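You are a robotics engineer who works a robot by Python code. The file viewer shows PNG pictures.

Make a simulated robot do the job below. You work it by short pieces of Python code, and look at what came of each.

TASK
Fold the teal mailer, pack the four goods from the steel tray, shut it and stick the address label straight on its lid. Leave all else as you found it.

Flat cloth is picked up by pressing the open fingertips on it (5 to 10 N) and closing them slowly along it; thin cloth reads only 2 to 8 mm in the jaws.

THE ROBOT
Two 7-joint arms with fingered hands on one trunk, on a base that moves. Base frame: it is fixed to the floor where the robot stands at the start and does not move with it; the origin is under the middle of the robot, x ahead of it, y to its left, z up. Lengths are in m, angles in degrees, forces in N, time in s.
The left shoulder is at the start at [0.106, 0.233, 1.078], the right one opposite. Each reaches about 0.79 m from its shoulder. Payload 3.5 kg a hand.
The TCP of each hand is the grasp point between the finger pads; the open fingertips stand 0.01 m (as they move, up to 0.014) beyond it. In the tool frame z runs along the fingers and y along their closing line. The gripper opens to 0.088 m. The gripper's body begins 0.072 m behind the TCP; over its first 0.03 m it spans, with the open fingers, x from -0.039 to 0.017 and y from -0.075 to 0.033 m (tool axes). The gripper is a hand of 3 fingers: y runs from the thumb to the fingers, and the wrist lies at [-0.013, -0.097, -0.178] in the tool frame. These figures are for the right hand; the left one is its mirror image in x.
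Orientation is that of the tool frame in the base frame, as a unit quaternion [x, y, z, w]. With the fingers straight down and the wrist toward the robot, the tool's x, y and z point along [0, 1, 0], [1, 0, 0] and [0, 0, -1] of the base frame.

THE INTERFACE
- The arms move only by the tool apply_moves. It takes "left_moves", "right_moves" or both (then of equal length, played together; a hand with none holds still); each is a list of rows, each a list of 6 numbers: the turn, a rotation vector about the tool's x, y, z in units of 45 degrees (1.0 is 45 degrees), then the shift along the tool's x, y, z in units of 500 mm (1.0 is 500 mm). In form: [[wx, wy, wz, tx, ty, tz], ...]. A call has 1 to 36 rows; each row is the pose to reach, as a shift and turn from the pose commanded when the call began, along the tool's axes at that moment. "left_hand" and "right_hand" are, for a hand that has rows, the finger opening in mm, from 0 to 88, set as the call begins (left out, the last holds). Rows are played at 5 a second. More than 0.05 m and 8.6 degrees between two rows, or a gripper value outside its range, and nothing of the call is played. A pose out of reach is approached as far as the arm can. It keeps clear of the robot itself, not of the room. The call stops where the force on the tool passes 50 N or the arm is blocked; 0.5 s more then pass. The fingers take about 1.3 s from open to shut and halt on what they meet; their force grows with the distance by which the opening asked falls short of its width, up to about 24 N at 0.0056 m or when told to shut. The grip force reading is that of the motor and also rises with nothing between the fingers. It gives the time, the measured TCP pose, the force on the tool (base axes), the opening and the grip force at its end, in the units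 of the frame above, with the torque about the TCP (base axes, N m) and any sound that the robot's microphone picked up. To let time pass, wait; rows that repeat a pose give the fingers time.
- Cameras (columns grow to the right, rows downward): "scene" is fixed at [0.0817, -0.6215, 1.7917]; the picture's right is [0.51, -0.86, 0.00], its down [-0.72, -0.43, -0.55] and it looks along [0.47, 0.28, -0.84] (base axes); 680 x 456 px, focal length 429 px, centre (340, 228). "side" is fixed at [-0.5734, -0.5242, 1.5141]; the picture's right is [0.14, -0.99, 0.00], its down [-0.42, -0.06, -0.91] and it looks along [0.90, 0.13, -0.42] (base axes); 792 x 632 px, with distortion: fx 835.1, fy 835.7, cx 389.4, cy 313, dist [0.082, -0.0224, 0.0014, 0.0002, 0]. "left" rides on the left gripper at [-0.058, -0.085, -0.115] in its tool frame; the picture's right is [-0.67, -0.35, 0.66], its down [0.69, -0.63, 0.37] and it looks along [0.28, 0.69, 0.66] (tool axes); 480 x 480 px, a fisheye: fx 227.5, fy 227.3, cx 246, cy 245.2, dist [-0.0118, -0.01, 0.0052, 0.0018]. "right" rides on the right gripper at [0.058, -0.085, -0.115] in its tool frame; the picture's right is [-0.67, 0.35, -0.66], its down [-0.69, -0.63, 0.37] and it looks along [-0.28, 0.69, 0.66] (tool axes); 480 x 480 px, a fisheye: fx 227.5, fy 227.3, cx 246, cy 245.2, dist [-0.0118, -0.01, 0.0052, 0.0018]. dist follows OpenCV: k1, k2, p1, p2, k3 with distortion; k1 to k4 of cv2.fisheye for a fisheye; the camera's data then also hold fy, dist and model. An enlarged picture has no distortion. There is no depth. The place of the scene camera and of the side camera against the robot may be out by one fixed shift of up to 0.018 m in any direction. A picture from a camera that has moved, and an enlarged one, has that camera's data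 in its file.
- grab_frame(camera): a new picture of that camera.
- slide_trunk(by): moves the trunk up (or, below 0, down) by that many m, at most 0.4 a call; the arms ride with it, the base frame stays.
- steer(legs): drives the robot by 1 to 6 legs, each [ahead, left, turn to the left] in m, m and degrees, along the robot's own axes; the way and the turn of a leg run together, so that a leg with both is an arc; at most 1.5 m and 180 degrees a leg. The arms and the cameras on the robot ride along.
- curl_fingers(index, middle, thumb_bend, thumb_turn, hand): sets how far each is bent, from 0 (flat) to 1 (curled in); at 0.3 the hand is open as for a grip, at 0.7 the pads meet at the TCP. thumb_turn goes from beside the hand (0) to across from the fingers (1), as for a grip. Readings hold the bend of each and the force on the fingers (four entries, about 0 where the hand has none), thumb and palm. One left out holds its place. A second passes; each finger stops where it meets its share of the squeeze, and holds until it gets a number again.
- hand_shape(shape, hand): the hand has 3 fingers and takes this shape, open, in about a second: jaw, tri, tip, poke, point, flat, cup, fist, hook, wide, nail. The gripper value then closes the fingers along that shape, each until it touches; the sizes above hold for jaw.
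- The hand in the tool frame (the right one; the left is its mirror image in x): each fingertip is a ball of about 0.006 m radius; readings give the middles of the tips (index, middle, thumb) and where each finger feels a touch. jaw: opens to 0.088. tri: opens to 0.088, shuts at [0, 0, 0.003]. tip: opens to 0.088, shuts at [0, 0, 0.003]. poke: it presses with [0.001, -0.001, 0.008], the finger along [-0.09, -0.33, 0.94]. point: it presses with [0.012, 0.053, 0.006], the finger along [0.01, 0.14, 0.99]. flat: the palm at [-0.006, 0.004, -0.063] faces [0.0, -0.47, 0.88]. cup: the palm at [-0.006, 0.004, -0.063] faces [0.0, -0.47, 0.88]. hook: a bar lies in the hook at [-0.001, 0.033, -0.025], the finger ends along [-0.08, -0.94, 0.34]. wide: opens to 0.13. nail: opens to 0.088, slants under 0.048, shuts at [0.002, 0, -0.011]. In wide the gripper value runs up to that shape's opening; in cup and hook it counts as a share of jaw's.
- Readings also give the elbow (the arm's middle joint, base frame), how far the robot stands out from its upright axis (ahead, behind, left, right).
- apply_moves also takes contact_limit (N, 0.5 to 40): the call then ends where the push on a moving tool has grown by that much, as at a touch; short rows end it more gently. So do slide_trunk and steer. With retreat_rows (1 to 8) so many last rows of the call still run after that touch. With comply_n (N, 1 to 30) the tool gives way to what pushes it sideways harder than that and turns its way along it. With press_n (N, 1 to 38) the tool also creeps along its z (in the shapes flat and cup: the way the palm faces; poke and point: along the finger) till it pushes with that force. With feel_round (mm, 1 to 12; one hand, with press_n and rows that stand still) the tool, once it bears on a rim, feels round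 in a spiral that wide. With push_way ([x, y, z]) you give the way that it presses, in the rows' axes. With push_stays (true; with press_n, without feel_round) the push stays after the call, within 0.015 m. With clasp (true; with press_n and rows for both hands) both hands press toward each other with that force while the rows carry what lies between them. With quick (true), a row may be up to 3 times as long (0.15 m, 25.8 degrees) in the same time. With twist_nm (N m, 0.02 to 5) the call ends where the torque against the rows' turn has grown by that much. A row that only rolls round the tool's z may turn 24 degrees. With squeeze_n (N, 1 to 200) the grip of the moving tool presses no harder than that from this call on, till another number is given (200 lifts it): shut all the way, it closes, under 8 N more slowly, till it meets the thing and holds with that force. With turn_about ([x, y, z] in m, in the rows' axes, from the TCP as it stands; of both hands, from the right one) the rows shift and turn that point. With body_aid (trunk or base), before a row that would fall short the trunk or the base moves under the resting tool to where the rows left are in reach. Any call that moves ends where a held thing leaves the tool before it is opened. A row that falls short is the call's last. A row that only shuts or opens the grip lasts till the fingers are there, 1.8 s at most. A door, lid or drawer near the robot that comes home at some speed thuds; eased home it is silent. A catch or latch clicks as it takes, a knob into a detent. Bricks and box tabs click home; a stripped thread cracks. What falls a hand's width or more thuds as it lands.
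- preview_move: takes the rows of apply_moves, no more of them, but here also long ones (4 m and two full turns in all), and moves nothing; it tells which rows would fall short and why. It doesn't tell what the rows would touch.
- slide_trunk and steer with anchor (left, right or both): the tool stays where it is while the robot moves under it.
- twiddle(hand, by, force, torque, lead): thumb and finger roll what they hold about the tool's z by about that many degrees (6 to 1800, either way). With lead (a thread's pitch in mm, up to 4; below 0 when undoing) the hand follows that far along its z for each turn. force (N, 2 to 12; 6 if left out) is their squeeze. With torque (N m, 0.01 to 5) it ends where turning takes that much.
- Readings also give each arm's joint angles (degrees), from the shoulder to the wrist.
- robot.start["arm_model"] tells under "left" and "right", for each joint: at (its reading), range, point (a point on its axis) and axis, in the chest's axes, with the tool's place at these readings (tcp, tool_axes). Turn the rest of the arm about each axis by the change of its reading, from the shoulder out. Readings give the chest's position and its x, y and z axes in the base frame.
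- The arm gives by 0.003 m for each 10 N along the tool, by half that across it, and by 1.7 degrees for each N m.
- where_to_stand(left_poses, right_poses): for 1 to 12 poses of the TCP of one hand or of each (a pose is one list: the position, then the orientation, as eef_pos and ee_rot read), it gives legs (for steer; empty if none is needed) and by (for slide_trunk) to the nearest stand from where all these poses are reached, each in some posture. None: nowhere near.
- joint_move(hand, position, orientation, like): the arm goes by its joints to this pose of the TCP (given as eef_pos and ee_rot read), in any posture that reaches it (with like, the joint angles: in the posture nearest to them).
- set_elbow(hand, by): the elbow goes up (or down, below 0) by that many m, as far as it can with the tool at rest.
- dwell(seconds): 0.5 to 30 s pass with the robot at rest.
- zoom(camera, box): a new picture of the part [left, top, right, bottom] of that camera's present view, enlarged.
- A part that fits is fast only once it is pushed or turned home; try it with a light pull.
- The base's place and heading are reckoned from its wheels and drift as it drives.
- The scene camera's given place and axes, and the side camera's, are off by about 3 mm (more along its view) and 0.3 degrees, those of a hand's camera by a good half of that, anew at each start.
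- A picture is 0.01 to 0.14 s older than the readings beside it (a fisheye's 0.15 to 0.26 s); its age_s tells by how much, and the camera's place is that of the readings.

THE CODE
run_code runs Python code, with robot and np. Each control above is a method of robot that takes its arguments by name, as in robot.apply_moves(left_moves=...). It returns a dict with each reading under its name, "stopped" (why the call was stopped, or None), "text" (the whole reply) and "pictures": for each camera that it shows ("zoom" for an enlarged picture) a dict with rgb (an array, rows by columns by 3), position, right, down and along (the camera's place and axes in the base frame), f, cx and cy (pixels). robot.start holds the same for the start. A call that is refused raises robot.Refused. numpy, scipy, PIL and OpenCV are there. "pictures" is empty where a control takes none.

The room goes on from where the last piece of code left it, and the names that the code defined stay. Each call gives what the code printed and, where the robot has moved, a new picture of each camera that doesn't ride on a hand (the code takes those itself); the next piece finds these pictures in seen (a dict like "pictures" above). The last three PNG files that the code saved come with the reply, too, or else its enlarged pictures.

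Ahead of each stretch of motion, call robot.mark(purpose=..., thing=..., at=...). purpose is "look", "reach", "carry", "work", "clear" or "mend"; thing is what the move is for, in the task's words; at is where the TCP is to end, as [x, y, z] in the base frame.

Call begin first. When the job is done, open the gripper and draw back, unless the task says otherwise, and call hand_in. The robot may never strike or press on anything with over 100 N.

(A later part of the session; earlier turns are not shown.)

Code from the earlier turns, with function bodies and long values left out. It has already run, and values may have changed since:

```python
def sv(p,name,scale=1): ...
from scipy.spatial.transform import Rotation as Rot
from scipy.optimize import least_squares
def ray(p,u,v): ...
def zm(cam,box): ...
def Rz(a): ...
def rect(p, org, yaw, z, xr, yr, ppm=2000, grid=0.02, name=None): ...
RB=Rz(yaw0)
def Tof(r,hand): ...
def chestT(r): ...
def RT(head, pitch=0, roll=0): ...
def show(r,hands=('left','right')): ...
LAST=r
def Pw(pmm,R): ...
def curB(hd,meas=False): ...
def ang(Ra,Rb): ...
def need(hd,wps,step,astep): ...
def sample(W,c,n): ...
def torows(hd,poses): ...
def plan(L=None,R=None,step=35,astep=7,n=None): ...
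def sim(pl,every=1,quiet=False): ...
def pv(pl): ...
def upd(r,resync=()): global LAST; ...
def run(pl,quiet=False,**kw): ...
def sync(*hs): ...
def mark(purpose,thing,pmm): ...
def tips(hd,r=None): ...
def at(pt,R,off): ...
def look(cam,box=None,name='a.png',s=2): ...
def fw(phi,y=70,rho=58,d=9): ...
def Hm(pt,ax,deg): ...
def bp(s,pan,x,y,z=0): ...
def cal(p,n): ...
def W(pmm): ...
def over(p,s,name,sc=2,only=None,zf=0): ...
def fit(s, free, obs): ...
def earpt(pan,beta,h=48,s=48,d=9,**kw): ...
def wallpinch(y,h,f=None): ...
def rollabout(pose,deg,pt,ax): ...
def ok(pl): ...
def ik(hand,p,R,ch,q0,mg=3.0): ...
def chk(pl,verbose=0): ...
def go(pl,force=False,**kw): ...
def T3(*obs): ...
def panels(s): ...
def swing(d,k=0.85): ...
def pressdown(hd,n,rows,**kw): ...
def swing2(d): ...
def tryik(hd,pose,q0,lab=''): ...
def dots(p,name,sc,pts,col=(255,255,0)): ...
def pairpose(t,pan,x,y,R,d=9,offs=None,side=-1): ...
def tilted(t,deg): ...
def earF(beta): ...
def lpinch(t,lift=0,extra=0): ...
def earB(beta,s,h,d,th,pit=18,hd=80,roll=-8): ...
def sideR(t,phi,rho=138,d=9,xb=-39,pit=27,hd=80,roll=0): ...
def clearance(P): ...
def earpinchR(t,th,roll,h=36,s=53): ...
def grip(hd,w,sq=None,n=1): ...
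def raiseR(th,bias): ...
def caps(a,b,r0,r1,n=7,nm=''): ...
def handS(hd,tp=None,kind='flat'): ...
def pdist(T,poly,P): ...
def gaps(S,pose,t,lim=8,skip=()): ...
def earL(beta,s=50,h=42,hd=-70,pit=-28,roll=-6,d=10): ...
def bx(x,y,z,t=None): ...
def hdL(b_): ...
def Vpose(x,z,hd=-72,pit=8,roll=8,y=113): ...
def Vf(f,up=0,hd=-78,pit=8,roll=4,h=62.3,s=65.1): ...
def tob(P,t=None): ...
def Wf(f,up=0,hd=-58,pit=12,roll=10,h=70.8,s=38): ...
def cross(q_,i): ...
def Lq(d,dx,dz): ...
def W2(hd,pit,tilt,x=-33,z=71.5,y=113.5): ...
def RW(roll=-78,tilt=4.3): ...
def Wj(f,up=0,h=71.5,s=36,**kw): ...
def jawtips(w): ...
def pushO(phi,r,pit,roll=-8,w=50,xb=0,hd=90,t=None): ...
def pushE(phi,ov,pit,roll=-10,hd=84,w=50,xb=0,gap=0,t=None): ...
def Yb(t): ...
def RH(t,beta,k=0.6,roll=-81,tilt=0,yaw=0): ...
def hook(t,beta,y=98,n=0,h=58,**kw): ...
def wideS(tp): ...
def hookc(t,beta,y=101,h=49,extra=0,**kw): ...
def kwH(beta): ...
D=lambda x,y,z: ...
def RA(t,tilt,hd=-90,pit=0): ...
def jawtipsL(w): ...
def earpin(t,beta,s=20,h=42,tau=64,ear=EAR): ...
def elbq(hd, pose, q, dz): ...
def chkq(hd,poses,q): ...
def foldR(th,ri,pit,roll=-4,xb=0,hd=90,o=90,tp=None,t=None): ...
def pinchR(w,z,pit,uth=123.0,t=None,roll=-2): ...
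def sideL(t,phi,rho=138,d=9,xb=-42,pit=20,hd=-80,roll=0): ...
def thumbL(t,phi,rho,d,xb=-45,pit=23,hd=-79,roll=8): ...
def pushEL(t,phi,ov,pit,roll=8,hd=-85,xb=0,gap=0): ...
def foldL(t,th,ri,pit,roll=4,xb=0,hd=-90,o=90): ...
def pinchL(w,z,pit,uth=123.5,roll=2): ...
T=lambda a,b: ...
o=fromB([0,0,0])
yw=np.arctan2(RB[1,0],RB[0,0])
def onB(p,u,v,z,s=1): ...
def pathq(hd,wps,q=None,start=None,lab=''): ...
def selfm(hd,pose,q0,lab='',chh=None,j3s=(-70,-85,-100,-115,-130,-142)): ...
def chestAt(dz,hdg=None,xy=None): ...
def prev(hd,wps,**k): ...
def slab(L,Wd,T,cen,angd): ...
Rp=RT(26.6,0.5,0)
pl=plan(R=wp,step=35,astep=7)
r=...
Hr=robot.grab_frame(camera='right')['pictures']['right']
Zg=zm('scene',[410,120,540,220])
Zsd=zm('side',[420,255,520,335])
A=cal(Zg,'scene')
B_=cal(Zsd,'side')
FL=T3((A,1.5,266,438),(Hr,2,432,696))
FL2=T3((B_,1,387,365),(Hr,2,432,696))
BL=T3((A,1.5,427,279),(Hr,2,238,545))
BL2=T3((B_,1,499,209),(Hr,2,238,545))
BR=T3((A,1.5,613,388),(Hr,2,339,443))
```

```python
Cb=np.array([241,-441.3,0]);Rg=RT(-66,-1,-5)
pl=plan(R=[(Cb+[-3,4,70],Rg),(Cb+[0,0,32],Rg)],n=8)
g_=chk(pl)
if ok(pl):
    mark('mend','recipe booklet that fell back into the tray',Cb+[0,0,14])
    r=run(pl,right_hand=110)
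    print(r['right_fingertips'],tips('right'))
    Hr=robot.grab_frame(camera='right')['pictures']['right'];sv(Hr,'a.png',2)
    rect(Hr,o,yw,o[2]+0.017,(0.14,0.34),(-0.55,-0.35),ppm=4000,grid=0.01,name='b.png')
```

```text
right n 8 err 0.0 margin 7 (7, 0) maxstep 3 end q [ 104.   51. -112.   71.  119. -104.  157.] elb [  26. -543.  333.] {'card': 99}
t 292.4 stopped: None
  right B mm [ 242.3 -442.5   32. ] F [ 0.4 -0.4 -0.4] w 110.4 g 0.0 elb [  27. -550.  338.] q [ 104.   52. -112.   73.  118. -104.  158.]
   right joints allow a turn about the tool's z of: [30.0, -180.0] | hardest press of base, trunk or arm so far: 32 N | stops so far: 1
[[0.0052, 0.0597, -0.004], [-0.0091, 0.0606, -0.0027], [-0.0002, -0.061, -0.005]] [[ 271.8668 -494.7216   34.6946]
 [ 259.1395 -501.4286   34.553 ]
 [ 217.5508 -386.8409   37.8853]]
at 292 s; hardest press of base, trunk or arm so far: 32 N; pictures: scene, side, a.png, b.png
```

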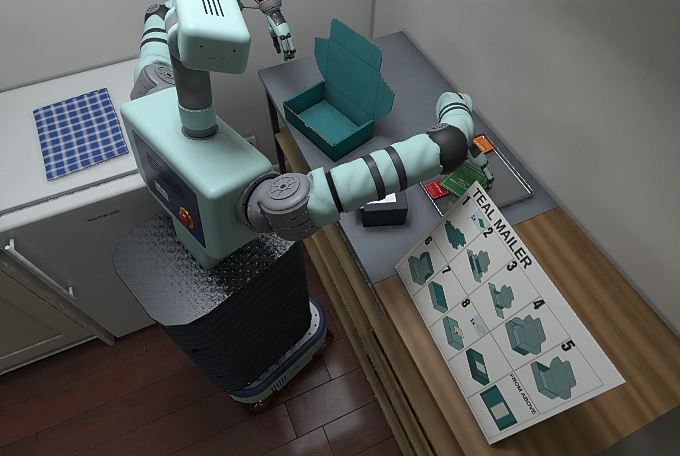

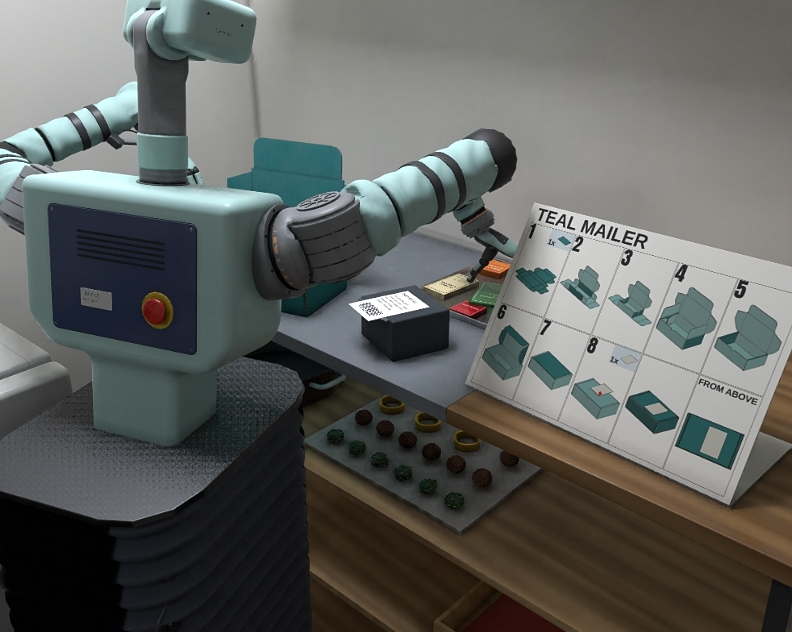

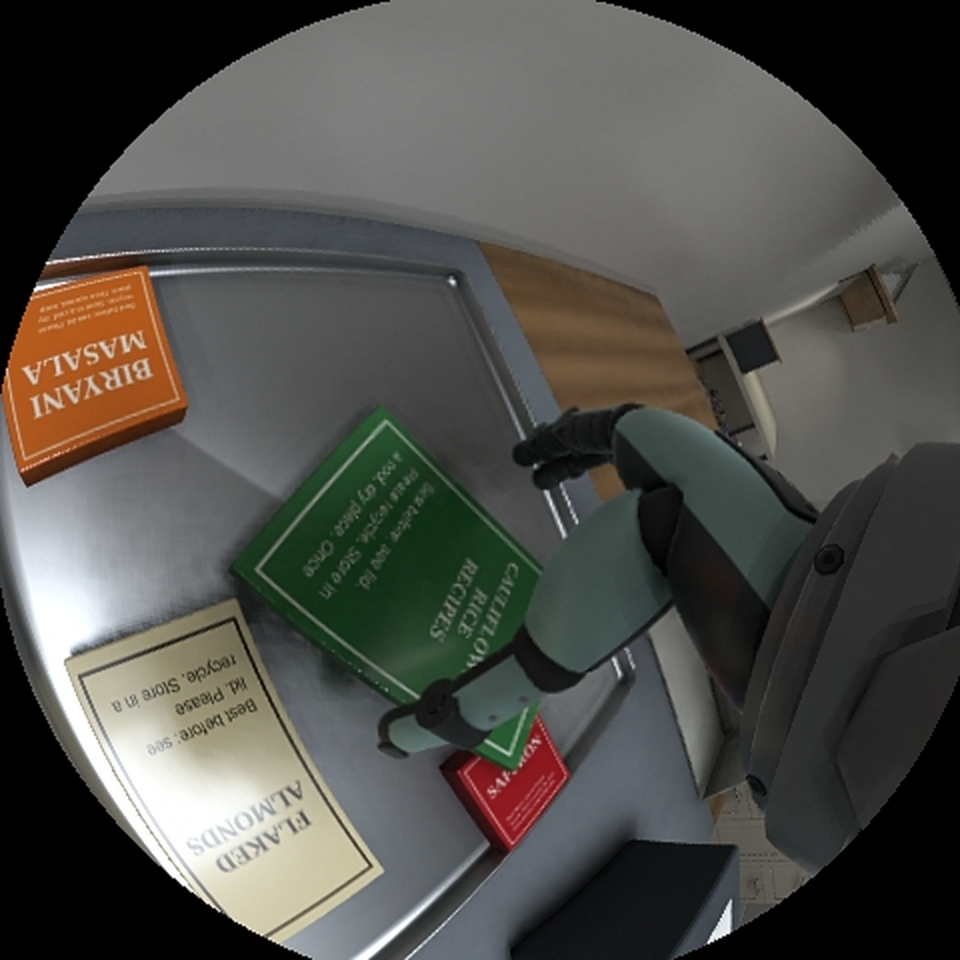

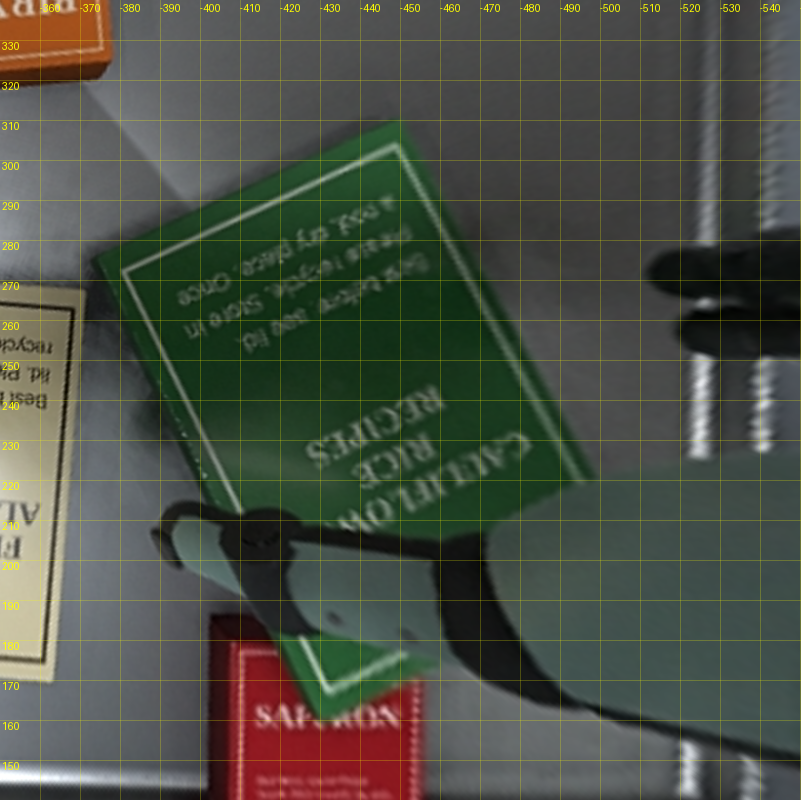

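```python
c=curB('right');p0=c[0]+[-1,2,0]
r=run({'right':[(p0+[0,0,-z],Rg) for z in (8,14,18)]},quiet=True)
r=grip('right',0,12,n=3);show(r,('right',));print(r['right_fingertips'],tips('right'),r['right_touch'])
Zh=zm('right',[110,190,310,400]);sv(Zh,'a.png',2)
Zsd=zm('side',[440,265,520,330]);sv(Zsd,'c.png')
```

```text
t 295.4 right w 83.7 [9.0, 4.4, 0.0, 0.0, 13.1, 0.0] None
t 295.4 stopped: None
  right B mm [ 241.3 -438.9   15.6] F [ 0.8 -0.1  4.5] w 83.7 g 12.2 elb [  23. -542.  323.] q [ 102.   50. -112.   72.  117. -102.  158.]
   right joints allow a turn about the tool's z of: [30.0, -180.0] | hardest press of base, trunk or arm so far: 32 N | stops so far: 1
[[0.0056, 0.0463, 0.0026], [-0.0083, 0.0451, 0.0034], [-0.0001, -0.0532, 0.0004]] [[ 265.1927 -478.9125   11.8794]
 [ 252.0079 -483.5303   12.2339]
 [ 219.3932 -390.4639   15.9824]] [[0.0051, 0.0413, -0.0014], [-0.0089, 0.0416, 0.0035], [0.0007, -0.0484, -0.0003]]
at 295 s; hardest press of base, trunk or arm so far: 32 N; pictures: scene, side, a.png, c.png
```

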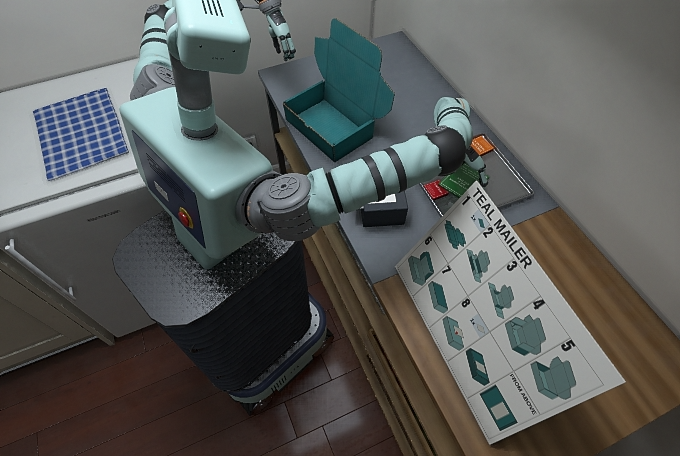

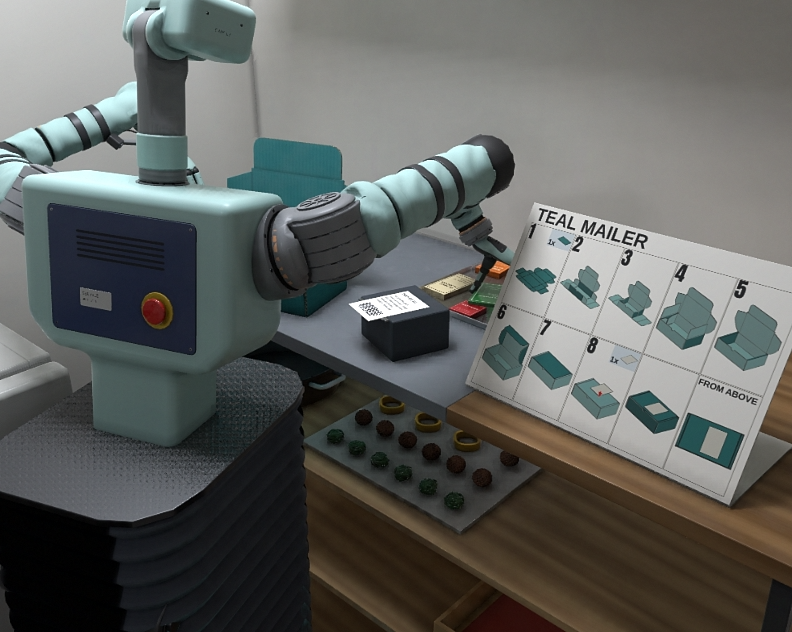

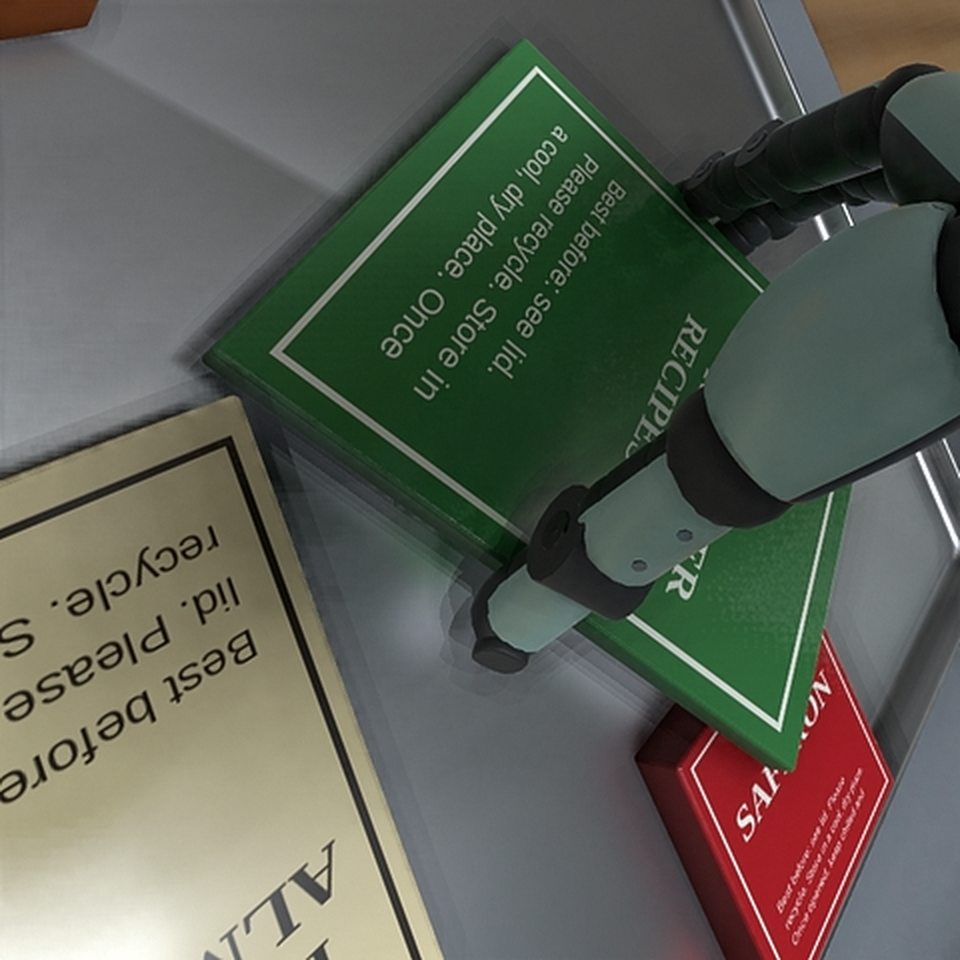

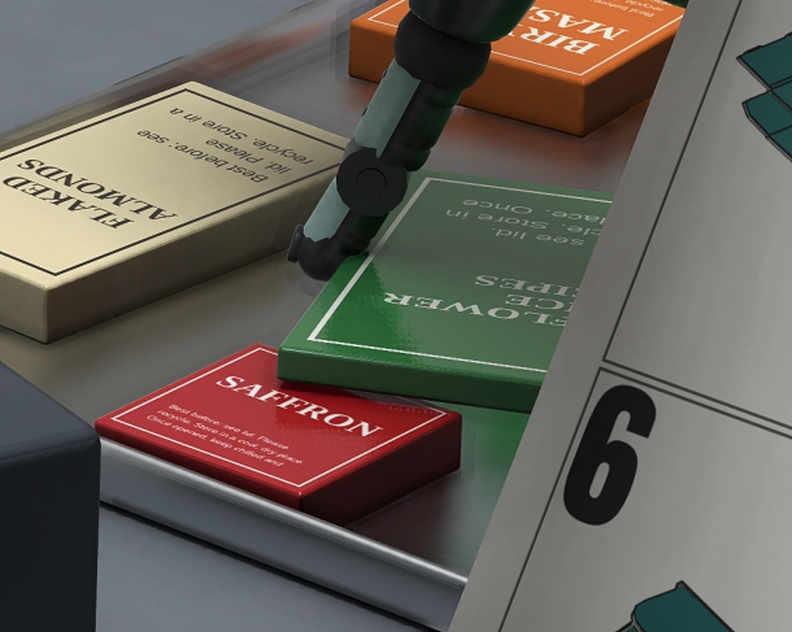

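```python
def intool(p,u,v,s,x,hd='right',r=None):
    P,R=Tof(r or LAST,hd);o_,d_=ray(p,(u+.5)/s-.5,(v+.5)/s-.5);o_=R.T@(o_-P)*1000;d_=R.T@d_
    return (o_+d_*(x-o_[0])/d_[0]).round(1)
Hn=robot.grab_frame(camera='right')['pictures']['right']
print('loaded IP',intool(Zh,555,530,2,7),'tip',intool(Zh,500,630,2,3))
B_=cal(Zsd,'side')
for nm,uv,x in [('IP',(372,178),-7),('ball',(322,258),0),('MCP',(440,35),-3)]: print(nm,intool(B_,*uv,1,x))
for nm,uv in [('w110 IP',(437,705)),('w127 IP',(435,700)),('shut IP',(480,600))]: print(nm,intool(Hn,*uv,2,7))
print(LAST['right_bend'])
Zs=zm('scene',[455,150,505,195]);sv(Zs,'a.png')
sv(Hn,'b.png',2)
```

```text
loaded IP [  7.  -44.4 -18.2] tip [  3.  -56.3  -8.9]
IP [ -7.  -42.7 -21.7]
ball [  0.  -52.9  -1.4]
MCP [ -3.  -32.3 -51.3]
w110 IP [  7.  -55.4 -31.3]
w127 IP [  7.  -54.1 -29.6]
shut IP [  7.  -24.4 -28.2]
[0.33, 0.34, 0.16, 0.97]
at 295 s; hardest press of base, trunk or arm so far: 32 N; pictures: a.png, b.png
```

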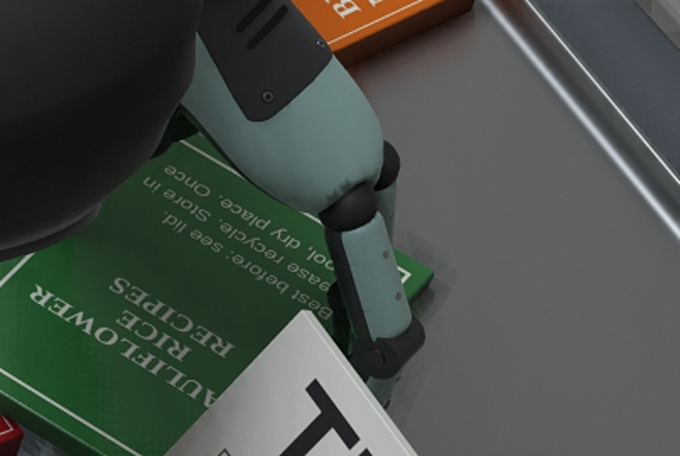

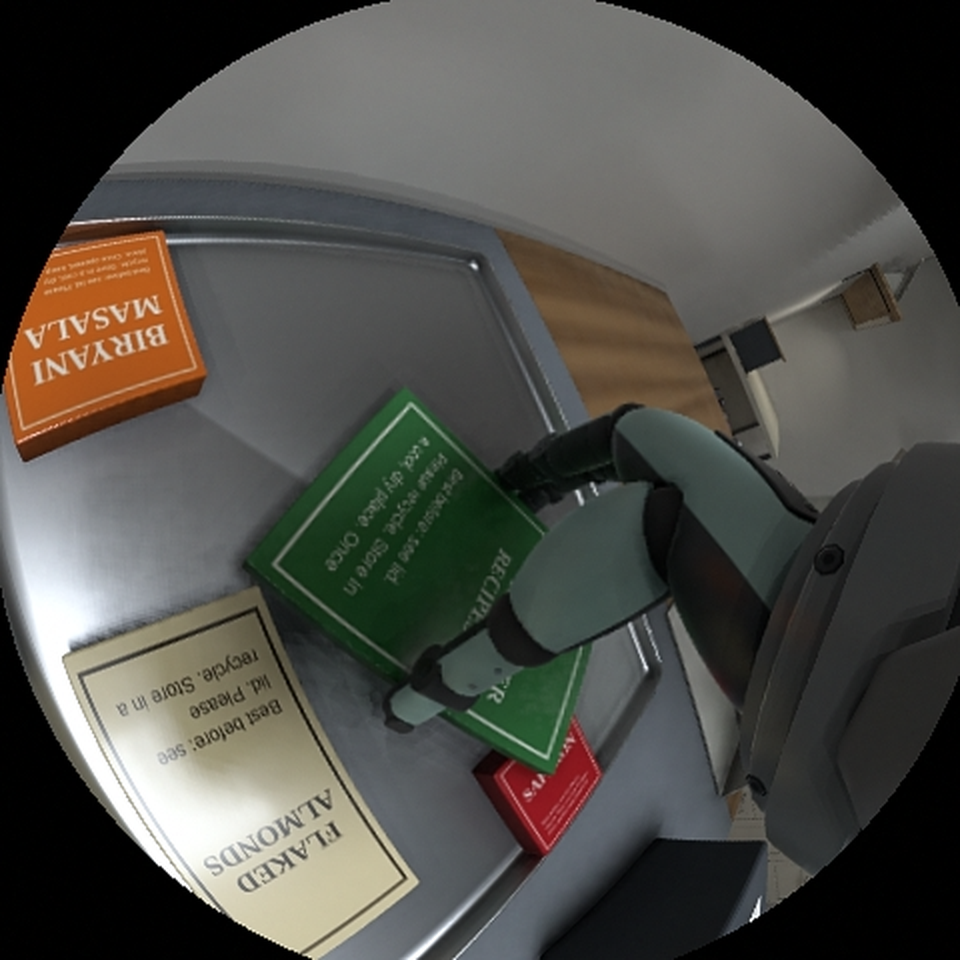

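```python
mark('mend','recipe booklet, safer grip',curB('right')[0]+[0,0,-2.5])
r=robot.hand_shape(shape='jaw',hand='right');upd(r);show(r,('right',))
print(r['right_fingertips'],tips('right'),r['right_touch'],r['right_finger forces'],r['right_bend'])
Zsd=zm('side',[440,265,520,330]);sv(Zsd,'c.png')
```

```text
t 296.3 stopped: None
  right B mm [ 240.3 -439.9   14.7] F [0.2 0.4 0.3] w 83.0 g 0.0 elb [  26. -545.  328.] q [ 102.   50. -112.   72.  117. -102.  158.]
   hardest press of base, trunk or arm so far: 32 N | stops so far: 1
[[0.0048, 0.0515, 0.0018], [-0.0087, 0.0499, 0.0032], [0.0005, -0.0519, 0.001]] [[ 265.627  -484.9296   11.7663]
 [ 252.5934 -489.031    11.4961]
 [ 219.3878 -392.3791   14.4166]] [[0.005, 0.0443, -0.003], None, [0.0005, -0.0467, -0.0021]] [0.7, 0.1, 0.0, 0.0, 1.4, 0.1] [0.29, 0.3, 0.34, 0.97]
at 296 s; hardest press of base, trunk or arm so far: 32 N; pictures: scene, side, c.png
```

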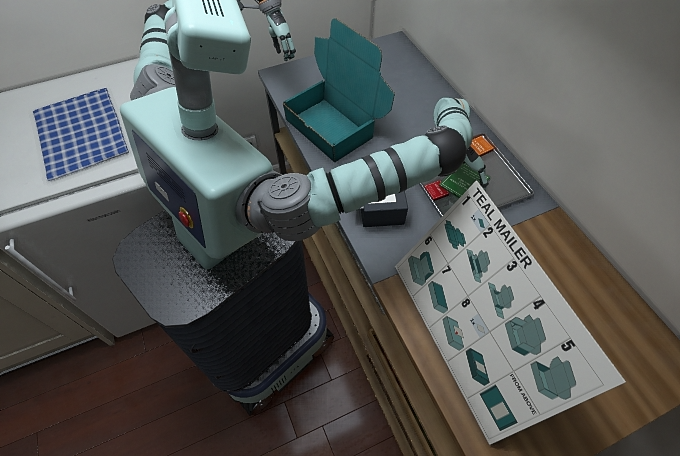

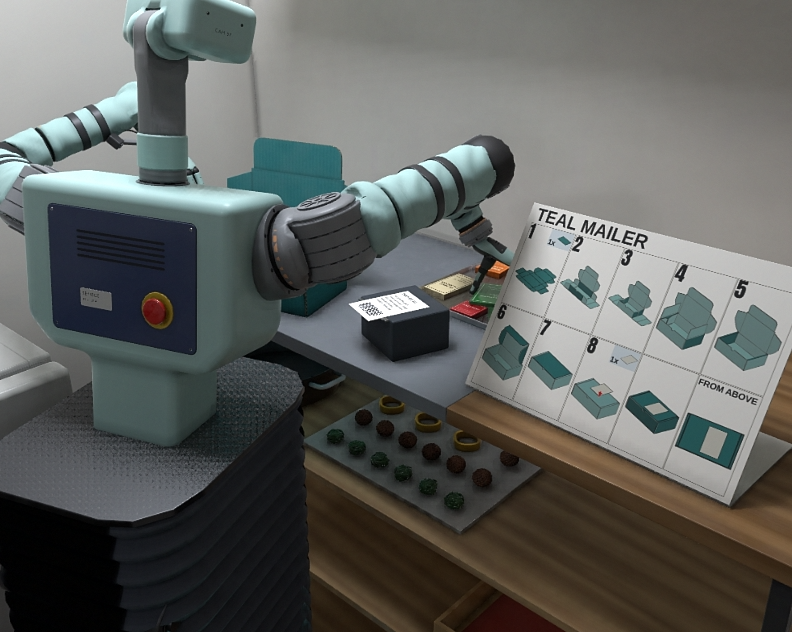

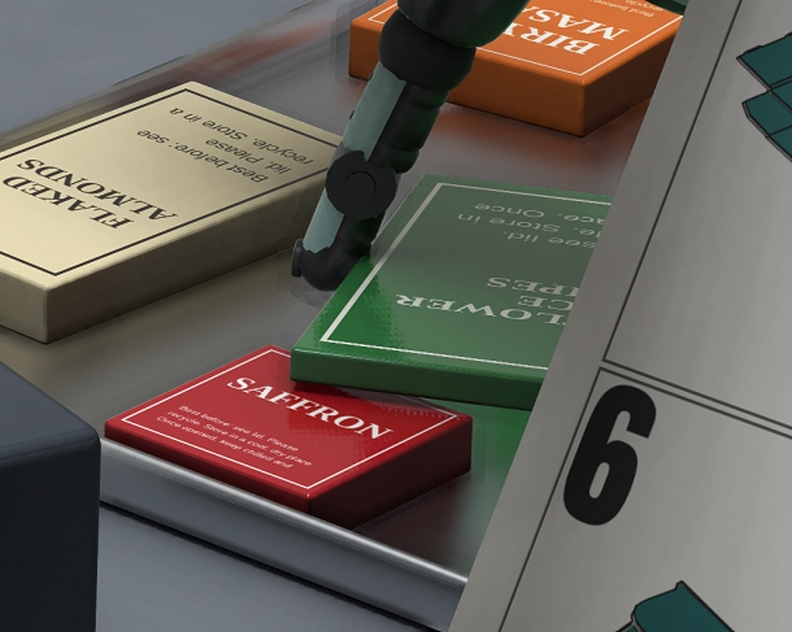

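```python
c=curB('right')
R2=c[1]@Rot.from_euler('x',-1.5,degrees=True).as_matrix();fp=np.array([0,50,2.])
p2=at(c[0]+c[1]@fp+[0,0,-1.5],R2,fp)
r=run({'right':[p2]},quiet=True)
def rep(r,hd='right'):
    print('t %.1f'%r['time'],r['stopped'],'tips',(np.array(r[hd+'_fingertips'])*1000).round(1).tolist(),'touch',[None if t is None else (np.array(t)*1000).round(1).tolist() for t in r[hd+'_touch']] if r.get(hd+'_touch') else None,r[hd+'_finger forces'],'F',np.round(RB.T@np.array(r[hd+'_force']),1))
rep(r)
r=grip('right',0,6,n=3);rep(r)
c=curB('right')
r=run({'right':[(c[0]+[0,0,z],c[1]) for z in (4,10,16)]},quiet=True);rep(r)
r=robot.dwell(seconds=1.0);upd(r);rep(r)
Zsd=zm('side',[440,265,520,330]);sv(Zsd,'c.png')
```

```text
! right off by 3.7 mm 0.2 deg
t 297.0 None tips [[4.8, 51.5, 1.8], [-8.7, 49.9, 3.2], [0.5, -51.9, 1.0]] touch [[4.5, 44.6, -2.5], None, [0.8, -44.3, -4.1]] [2.4, 0.2, 0.0, 0.1, 3.2, 0.0] F [-0.2  0.7  3. ]
t 297.9 right w 81.4 [9.0, 1.0, 0.0, 0.1, 10.6, 0.0] None
t 297.9 None tips [[4.3, 48.7, 1.6], [-9.0, 49.7, 3.9], [-1.1, -51.1, 0.9]] touch [[4.7, 44.2, -1.3], [-9.5, 44.3, 3.1], [-0.1, -46.1, -3.3]] [9.0, 1.0, 0.0, 0.1, 10.6, 0.0] F [0.8 0.1 5.6]
t 298.9 None tips [[5.0, 47.7, 3.1], [-9.6, 49.8, 3.8], [-0.1, -50.2, 1.1]] touch [[4.9, 44.5, 4.5], [-9.2, 46.0, 3.5], [0.2, -44.8, -3.5]] [6.3, 2.4, 0.0, 0.0, 9.1, 0.1] F [-0.6 -0.  -0.9]
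t 299.9 None tips [[5.0, 47.7, 3.1], [-8.9, 50.1, 3.2], [-0.1, -50.2, 1.1]] touch [[5.5, 45.1, 4.0], [-9.2, 44.2, 3.2], [0.4, -45.4, -3.7]] [6.7, 2.8, 0.0, 0.0, 9.8, 0.0] F [ 0.2 -1.  -0.7]
at 300 s; hardest press of base, trunk or arm so far: 32 N; pictures: scene, side, c.png
```

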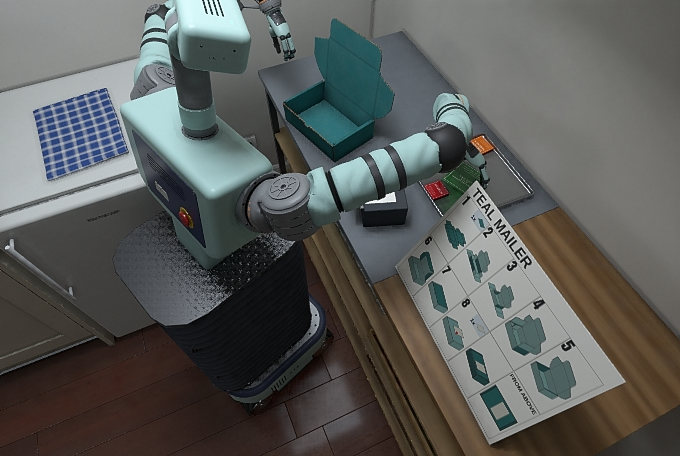

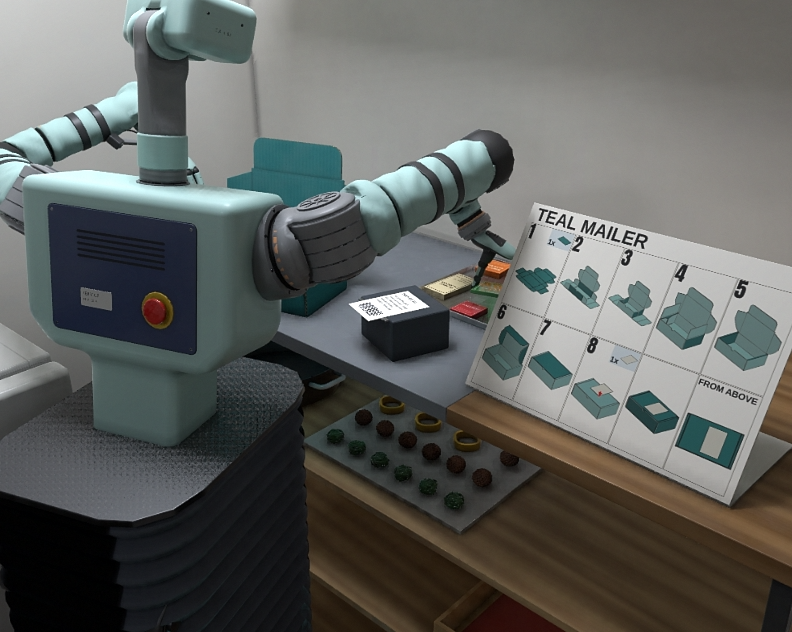

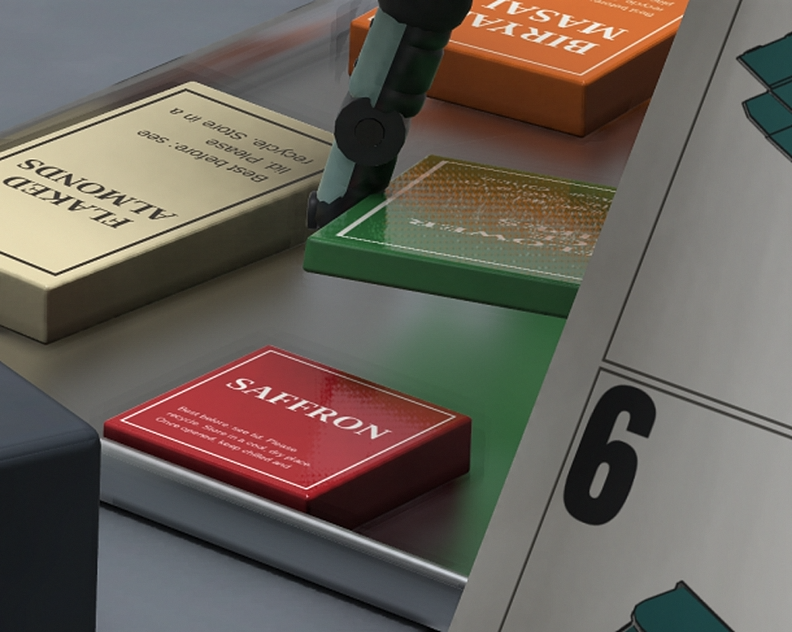

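```python
Hn=robot.grab_frame(camera='right')['pictures']['right'];sv(Hn,'b.png',2)
Zh=zm('right',[110,190,310,400]);sv(Zh,'a.png',2)
Zg=zm('scene',[430,140,520,200]); sv(Zg,'c.png',1.5)
print(curB('right',True)[0],tips('right'))
```

```text
[ 240.4625 -438.5595   28.1   ] [[ 264.2155 -480.2306   25.065 ]
 [ 252.5328 -488.0576   26.1755]
 [ 219.8414 -392.8048   26.5072]]
at 300 s; hardest press of base, trunk or arm so far: 32 N; pictures: b.png, a.png, c.png
```

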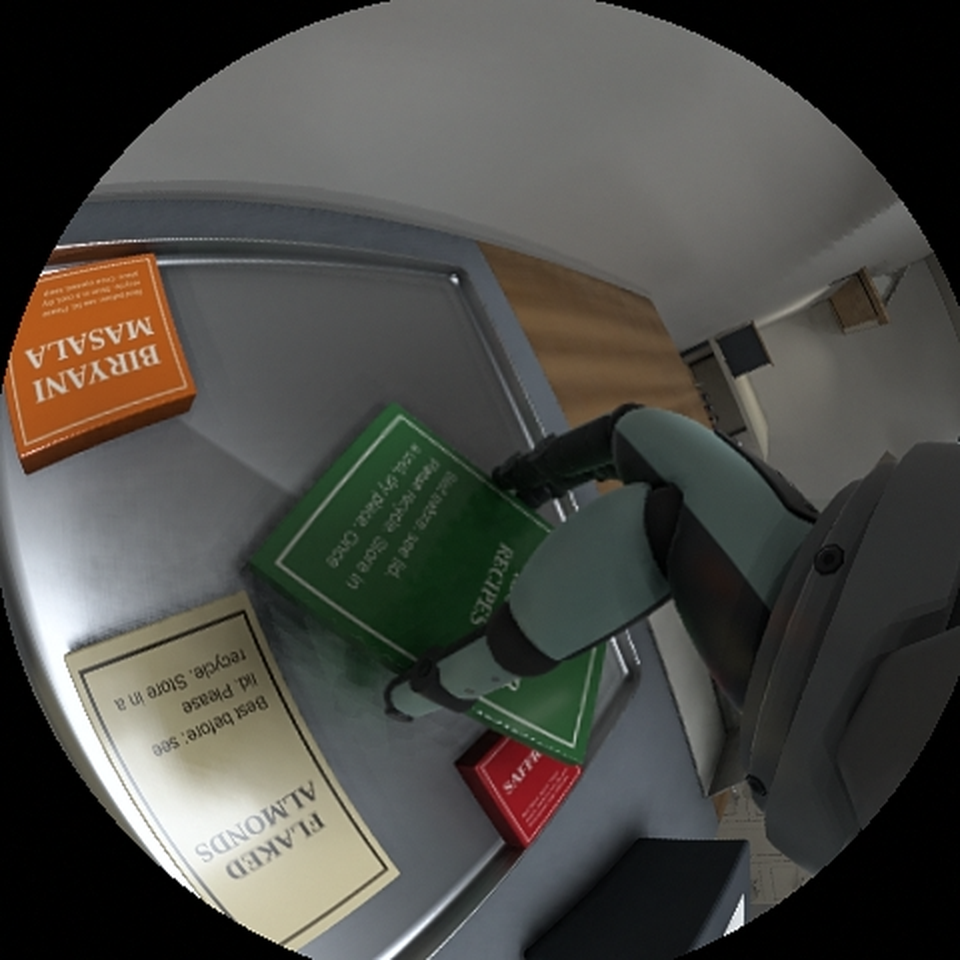

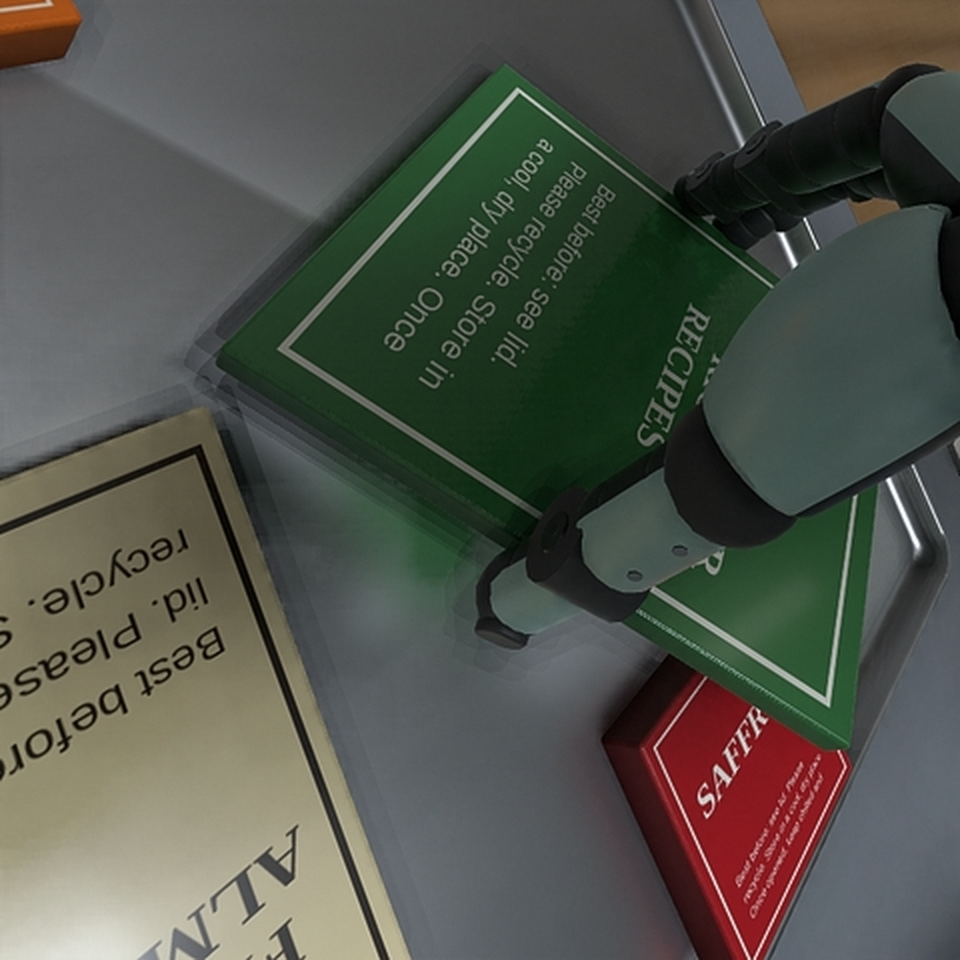

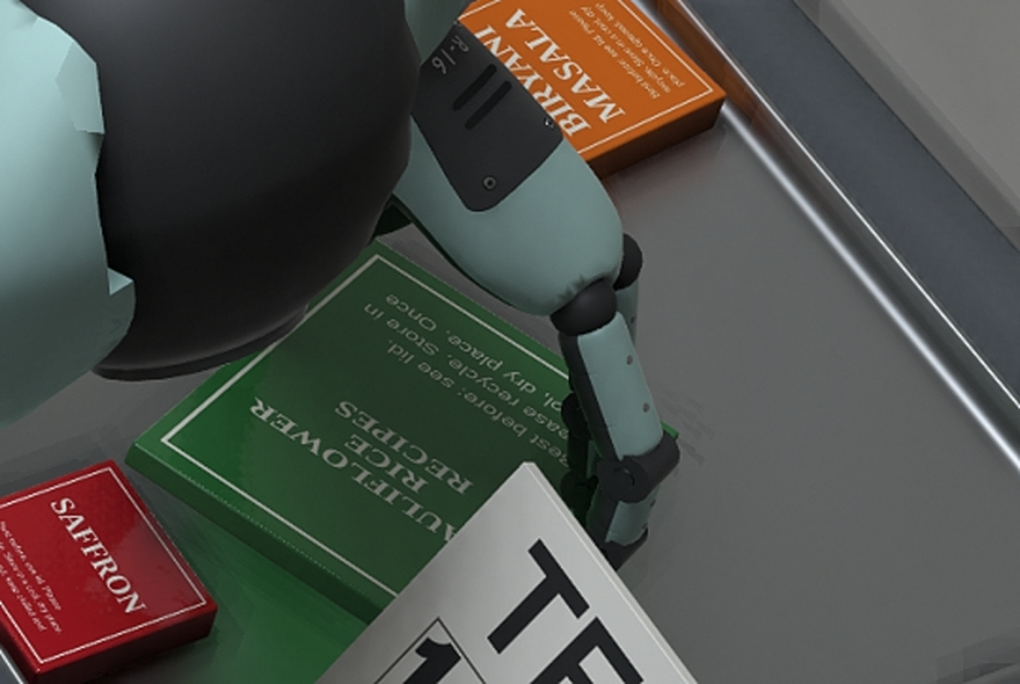

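```python
A=cal(Zg,'scene');B_=cal(Zsd,'side')
def fitbook(obs,x0,L=121,Wd=88):
    def f(x):
        R=Rot.from_euler('ZYX',x[3:6],degrees=True).as_matrix();r=[]
        for p,s,(i,j),u,v,wt in obs:
            o_,d_=ray(p,(u+.5)/s-.5,(v+.5)/s-.5);w=W(x[:3]+R@[i*L/2,j*Wd/2,0])[0]-o_;r+=list((w-d_*(w@d_))*1000*wt)
        return np.array(r)
    s=least_squares(f,x0);print(s.x.round(1),np.linalg.norm(s.fun.reshape(-1,3),axis=1).round(1));return s.x
# corners of the top face; i=+1 back, j=+1 left
xb=fitbook([(Zh,2,(1,1),217,358,1),(Zh,2,(1,-1),506,63,1),(Zh,2,(-1,1),851,742,1),(B_,1,(-1,1),305,236,.5),(B_,1,(1,1),428,155,.5),(A,1.5,(-1,1),131,440,.3),(A,1.5,(1,-1),679,435,.3)],[241,-441,25,24,12,0])
Rb_=Rot.from_euler('ZYX',xb[3:6],degrees=True).as_matrix()
print('tips in booklet frame (z above top face)',((tips('right')-xb[:3])@Rb_).round(1))
print('corners',[(xb[:3]+Rb_@[i*60.5,j*44,0]).round(1) for i,j in((1,1),(1,-1),(-1,1),(-1,-1))])
```

```text
[ 238.6 -440.2   30.9   25.8   14.9    3.4] [1.  0.6 0.5 0.2 1.1 0.3 1.2]
tips in booklet frame (z above top face) [[  7.  -47.3  -1.4]
 [ -6.8 -49.4  -3.8]
 [  4.8  50.6  -6.2]]
corners [array([ 272.7, -374.9,   17.8]), array([ 309.7, -454.6,   12.8]), array([ 167.4, -425.9,   48.9]), array([ 204.5, -505.5,   44. ])]
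at 300 s; hardest press of base, trunk or arm so far: 32 N; pictures: none, as the robot has not moved
```

```python
c=curB('right',True)
Tb=(c[1].T@(xb[:3]-c[0]),c[1].T@Rb_)   # booklet in the tool frame
def forbook(p,yawd): 
    R=Rz(np.radians(yawd))@Tb[1].T;return (np.array(p,float)-R@Tb[0],R)
cc=curB('right');tg=forbook(xb[:3]+[0,0,6],26)
pl=plan(R=[tg],n=4);chk(pl)
mark('carry','recipe booklet into the mailer',bx(5,-5,13))
r=run(pl,right_hand=0,squeeze_n=4,quiet=True);rep(r)
Z1=zm('right',[110,190,310,400]);sv(Z1,'a.png',2)
r=robot.dwell(seconds=1.5);upd(r);rep(r)
Z2=zm('right',[110,190,310,400]);sv(Z2,'b.png',2)
Zsd=zm('side',[440,255,520,320]);sv(Zsd,'c.png')
```

```text
right n 4 err 0.0 margin 3 (7, 3) maxstep 20 end q [ 121.   45. -142.   86.  111.  -75.  169.] elb [   8. -506.  397.] {'card': 100}
t 300.9 stopped in row 3 (right hand): the held thing left the tool; the commanded pose is now the measured one tips [[4.4, 39.9, 3.4], [-8.4, 42.0, 3.1], [0.1, -40.5, 2.3]] touch None [0.0, 0.0, 0.1, 0.1, 0.0, 0.0] F [0.5 1.3 0. ]
t 303.6 None tips [[5.7, 3.1, 3.6], [-8.8, 1.3, 2.2], [0.6, -5.5, 3.2]] touch None [0.0, 0.1, 0.0, 0.0, 0.0, 0.0] F [-0.4 -0.1 -0.1]
at 304 s; hardest press of base, trunk or arm so far: 32 N; pictures: scene, side, a.png, b.png, c.png
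```

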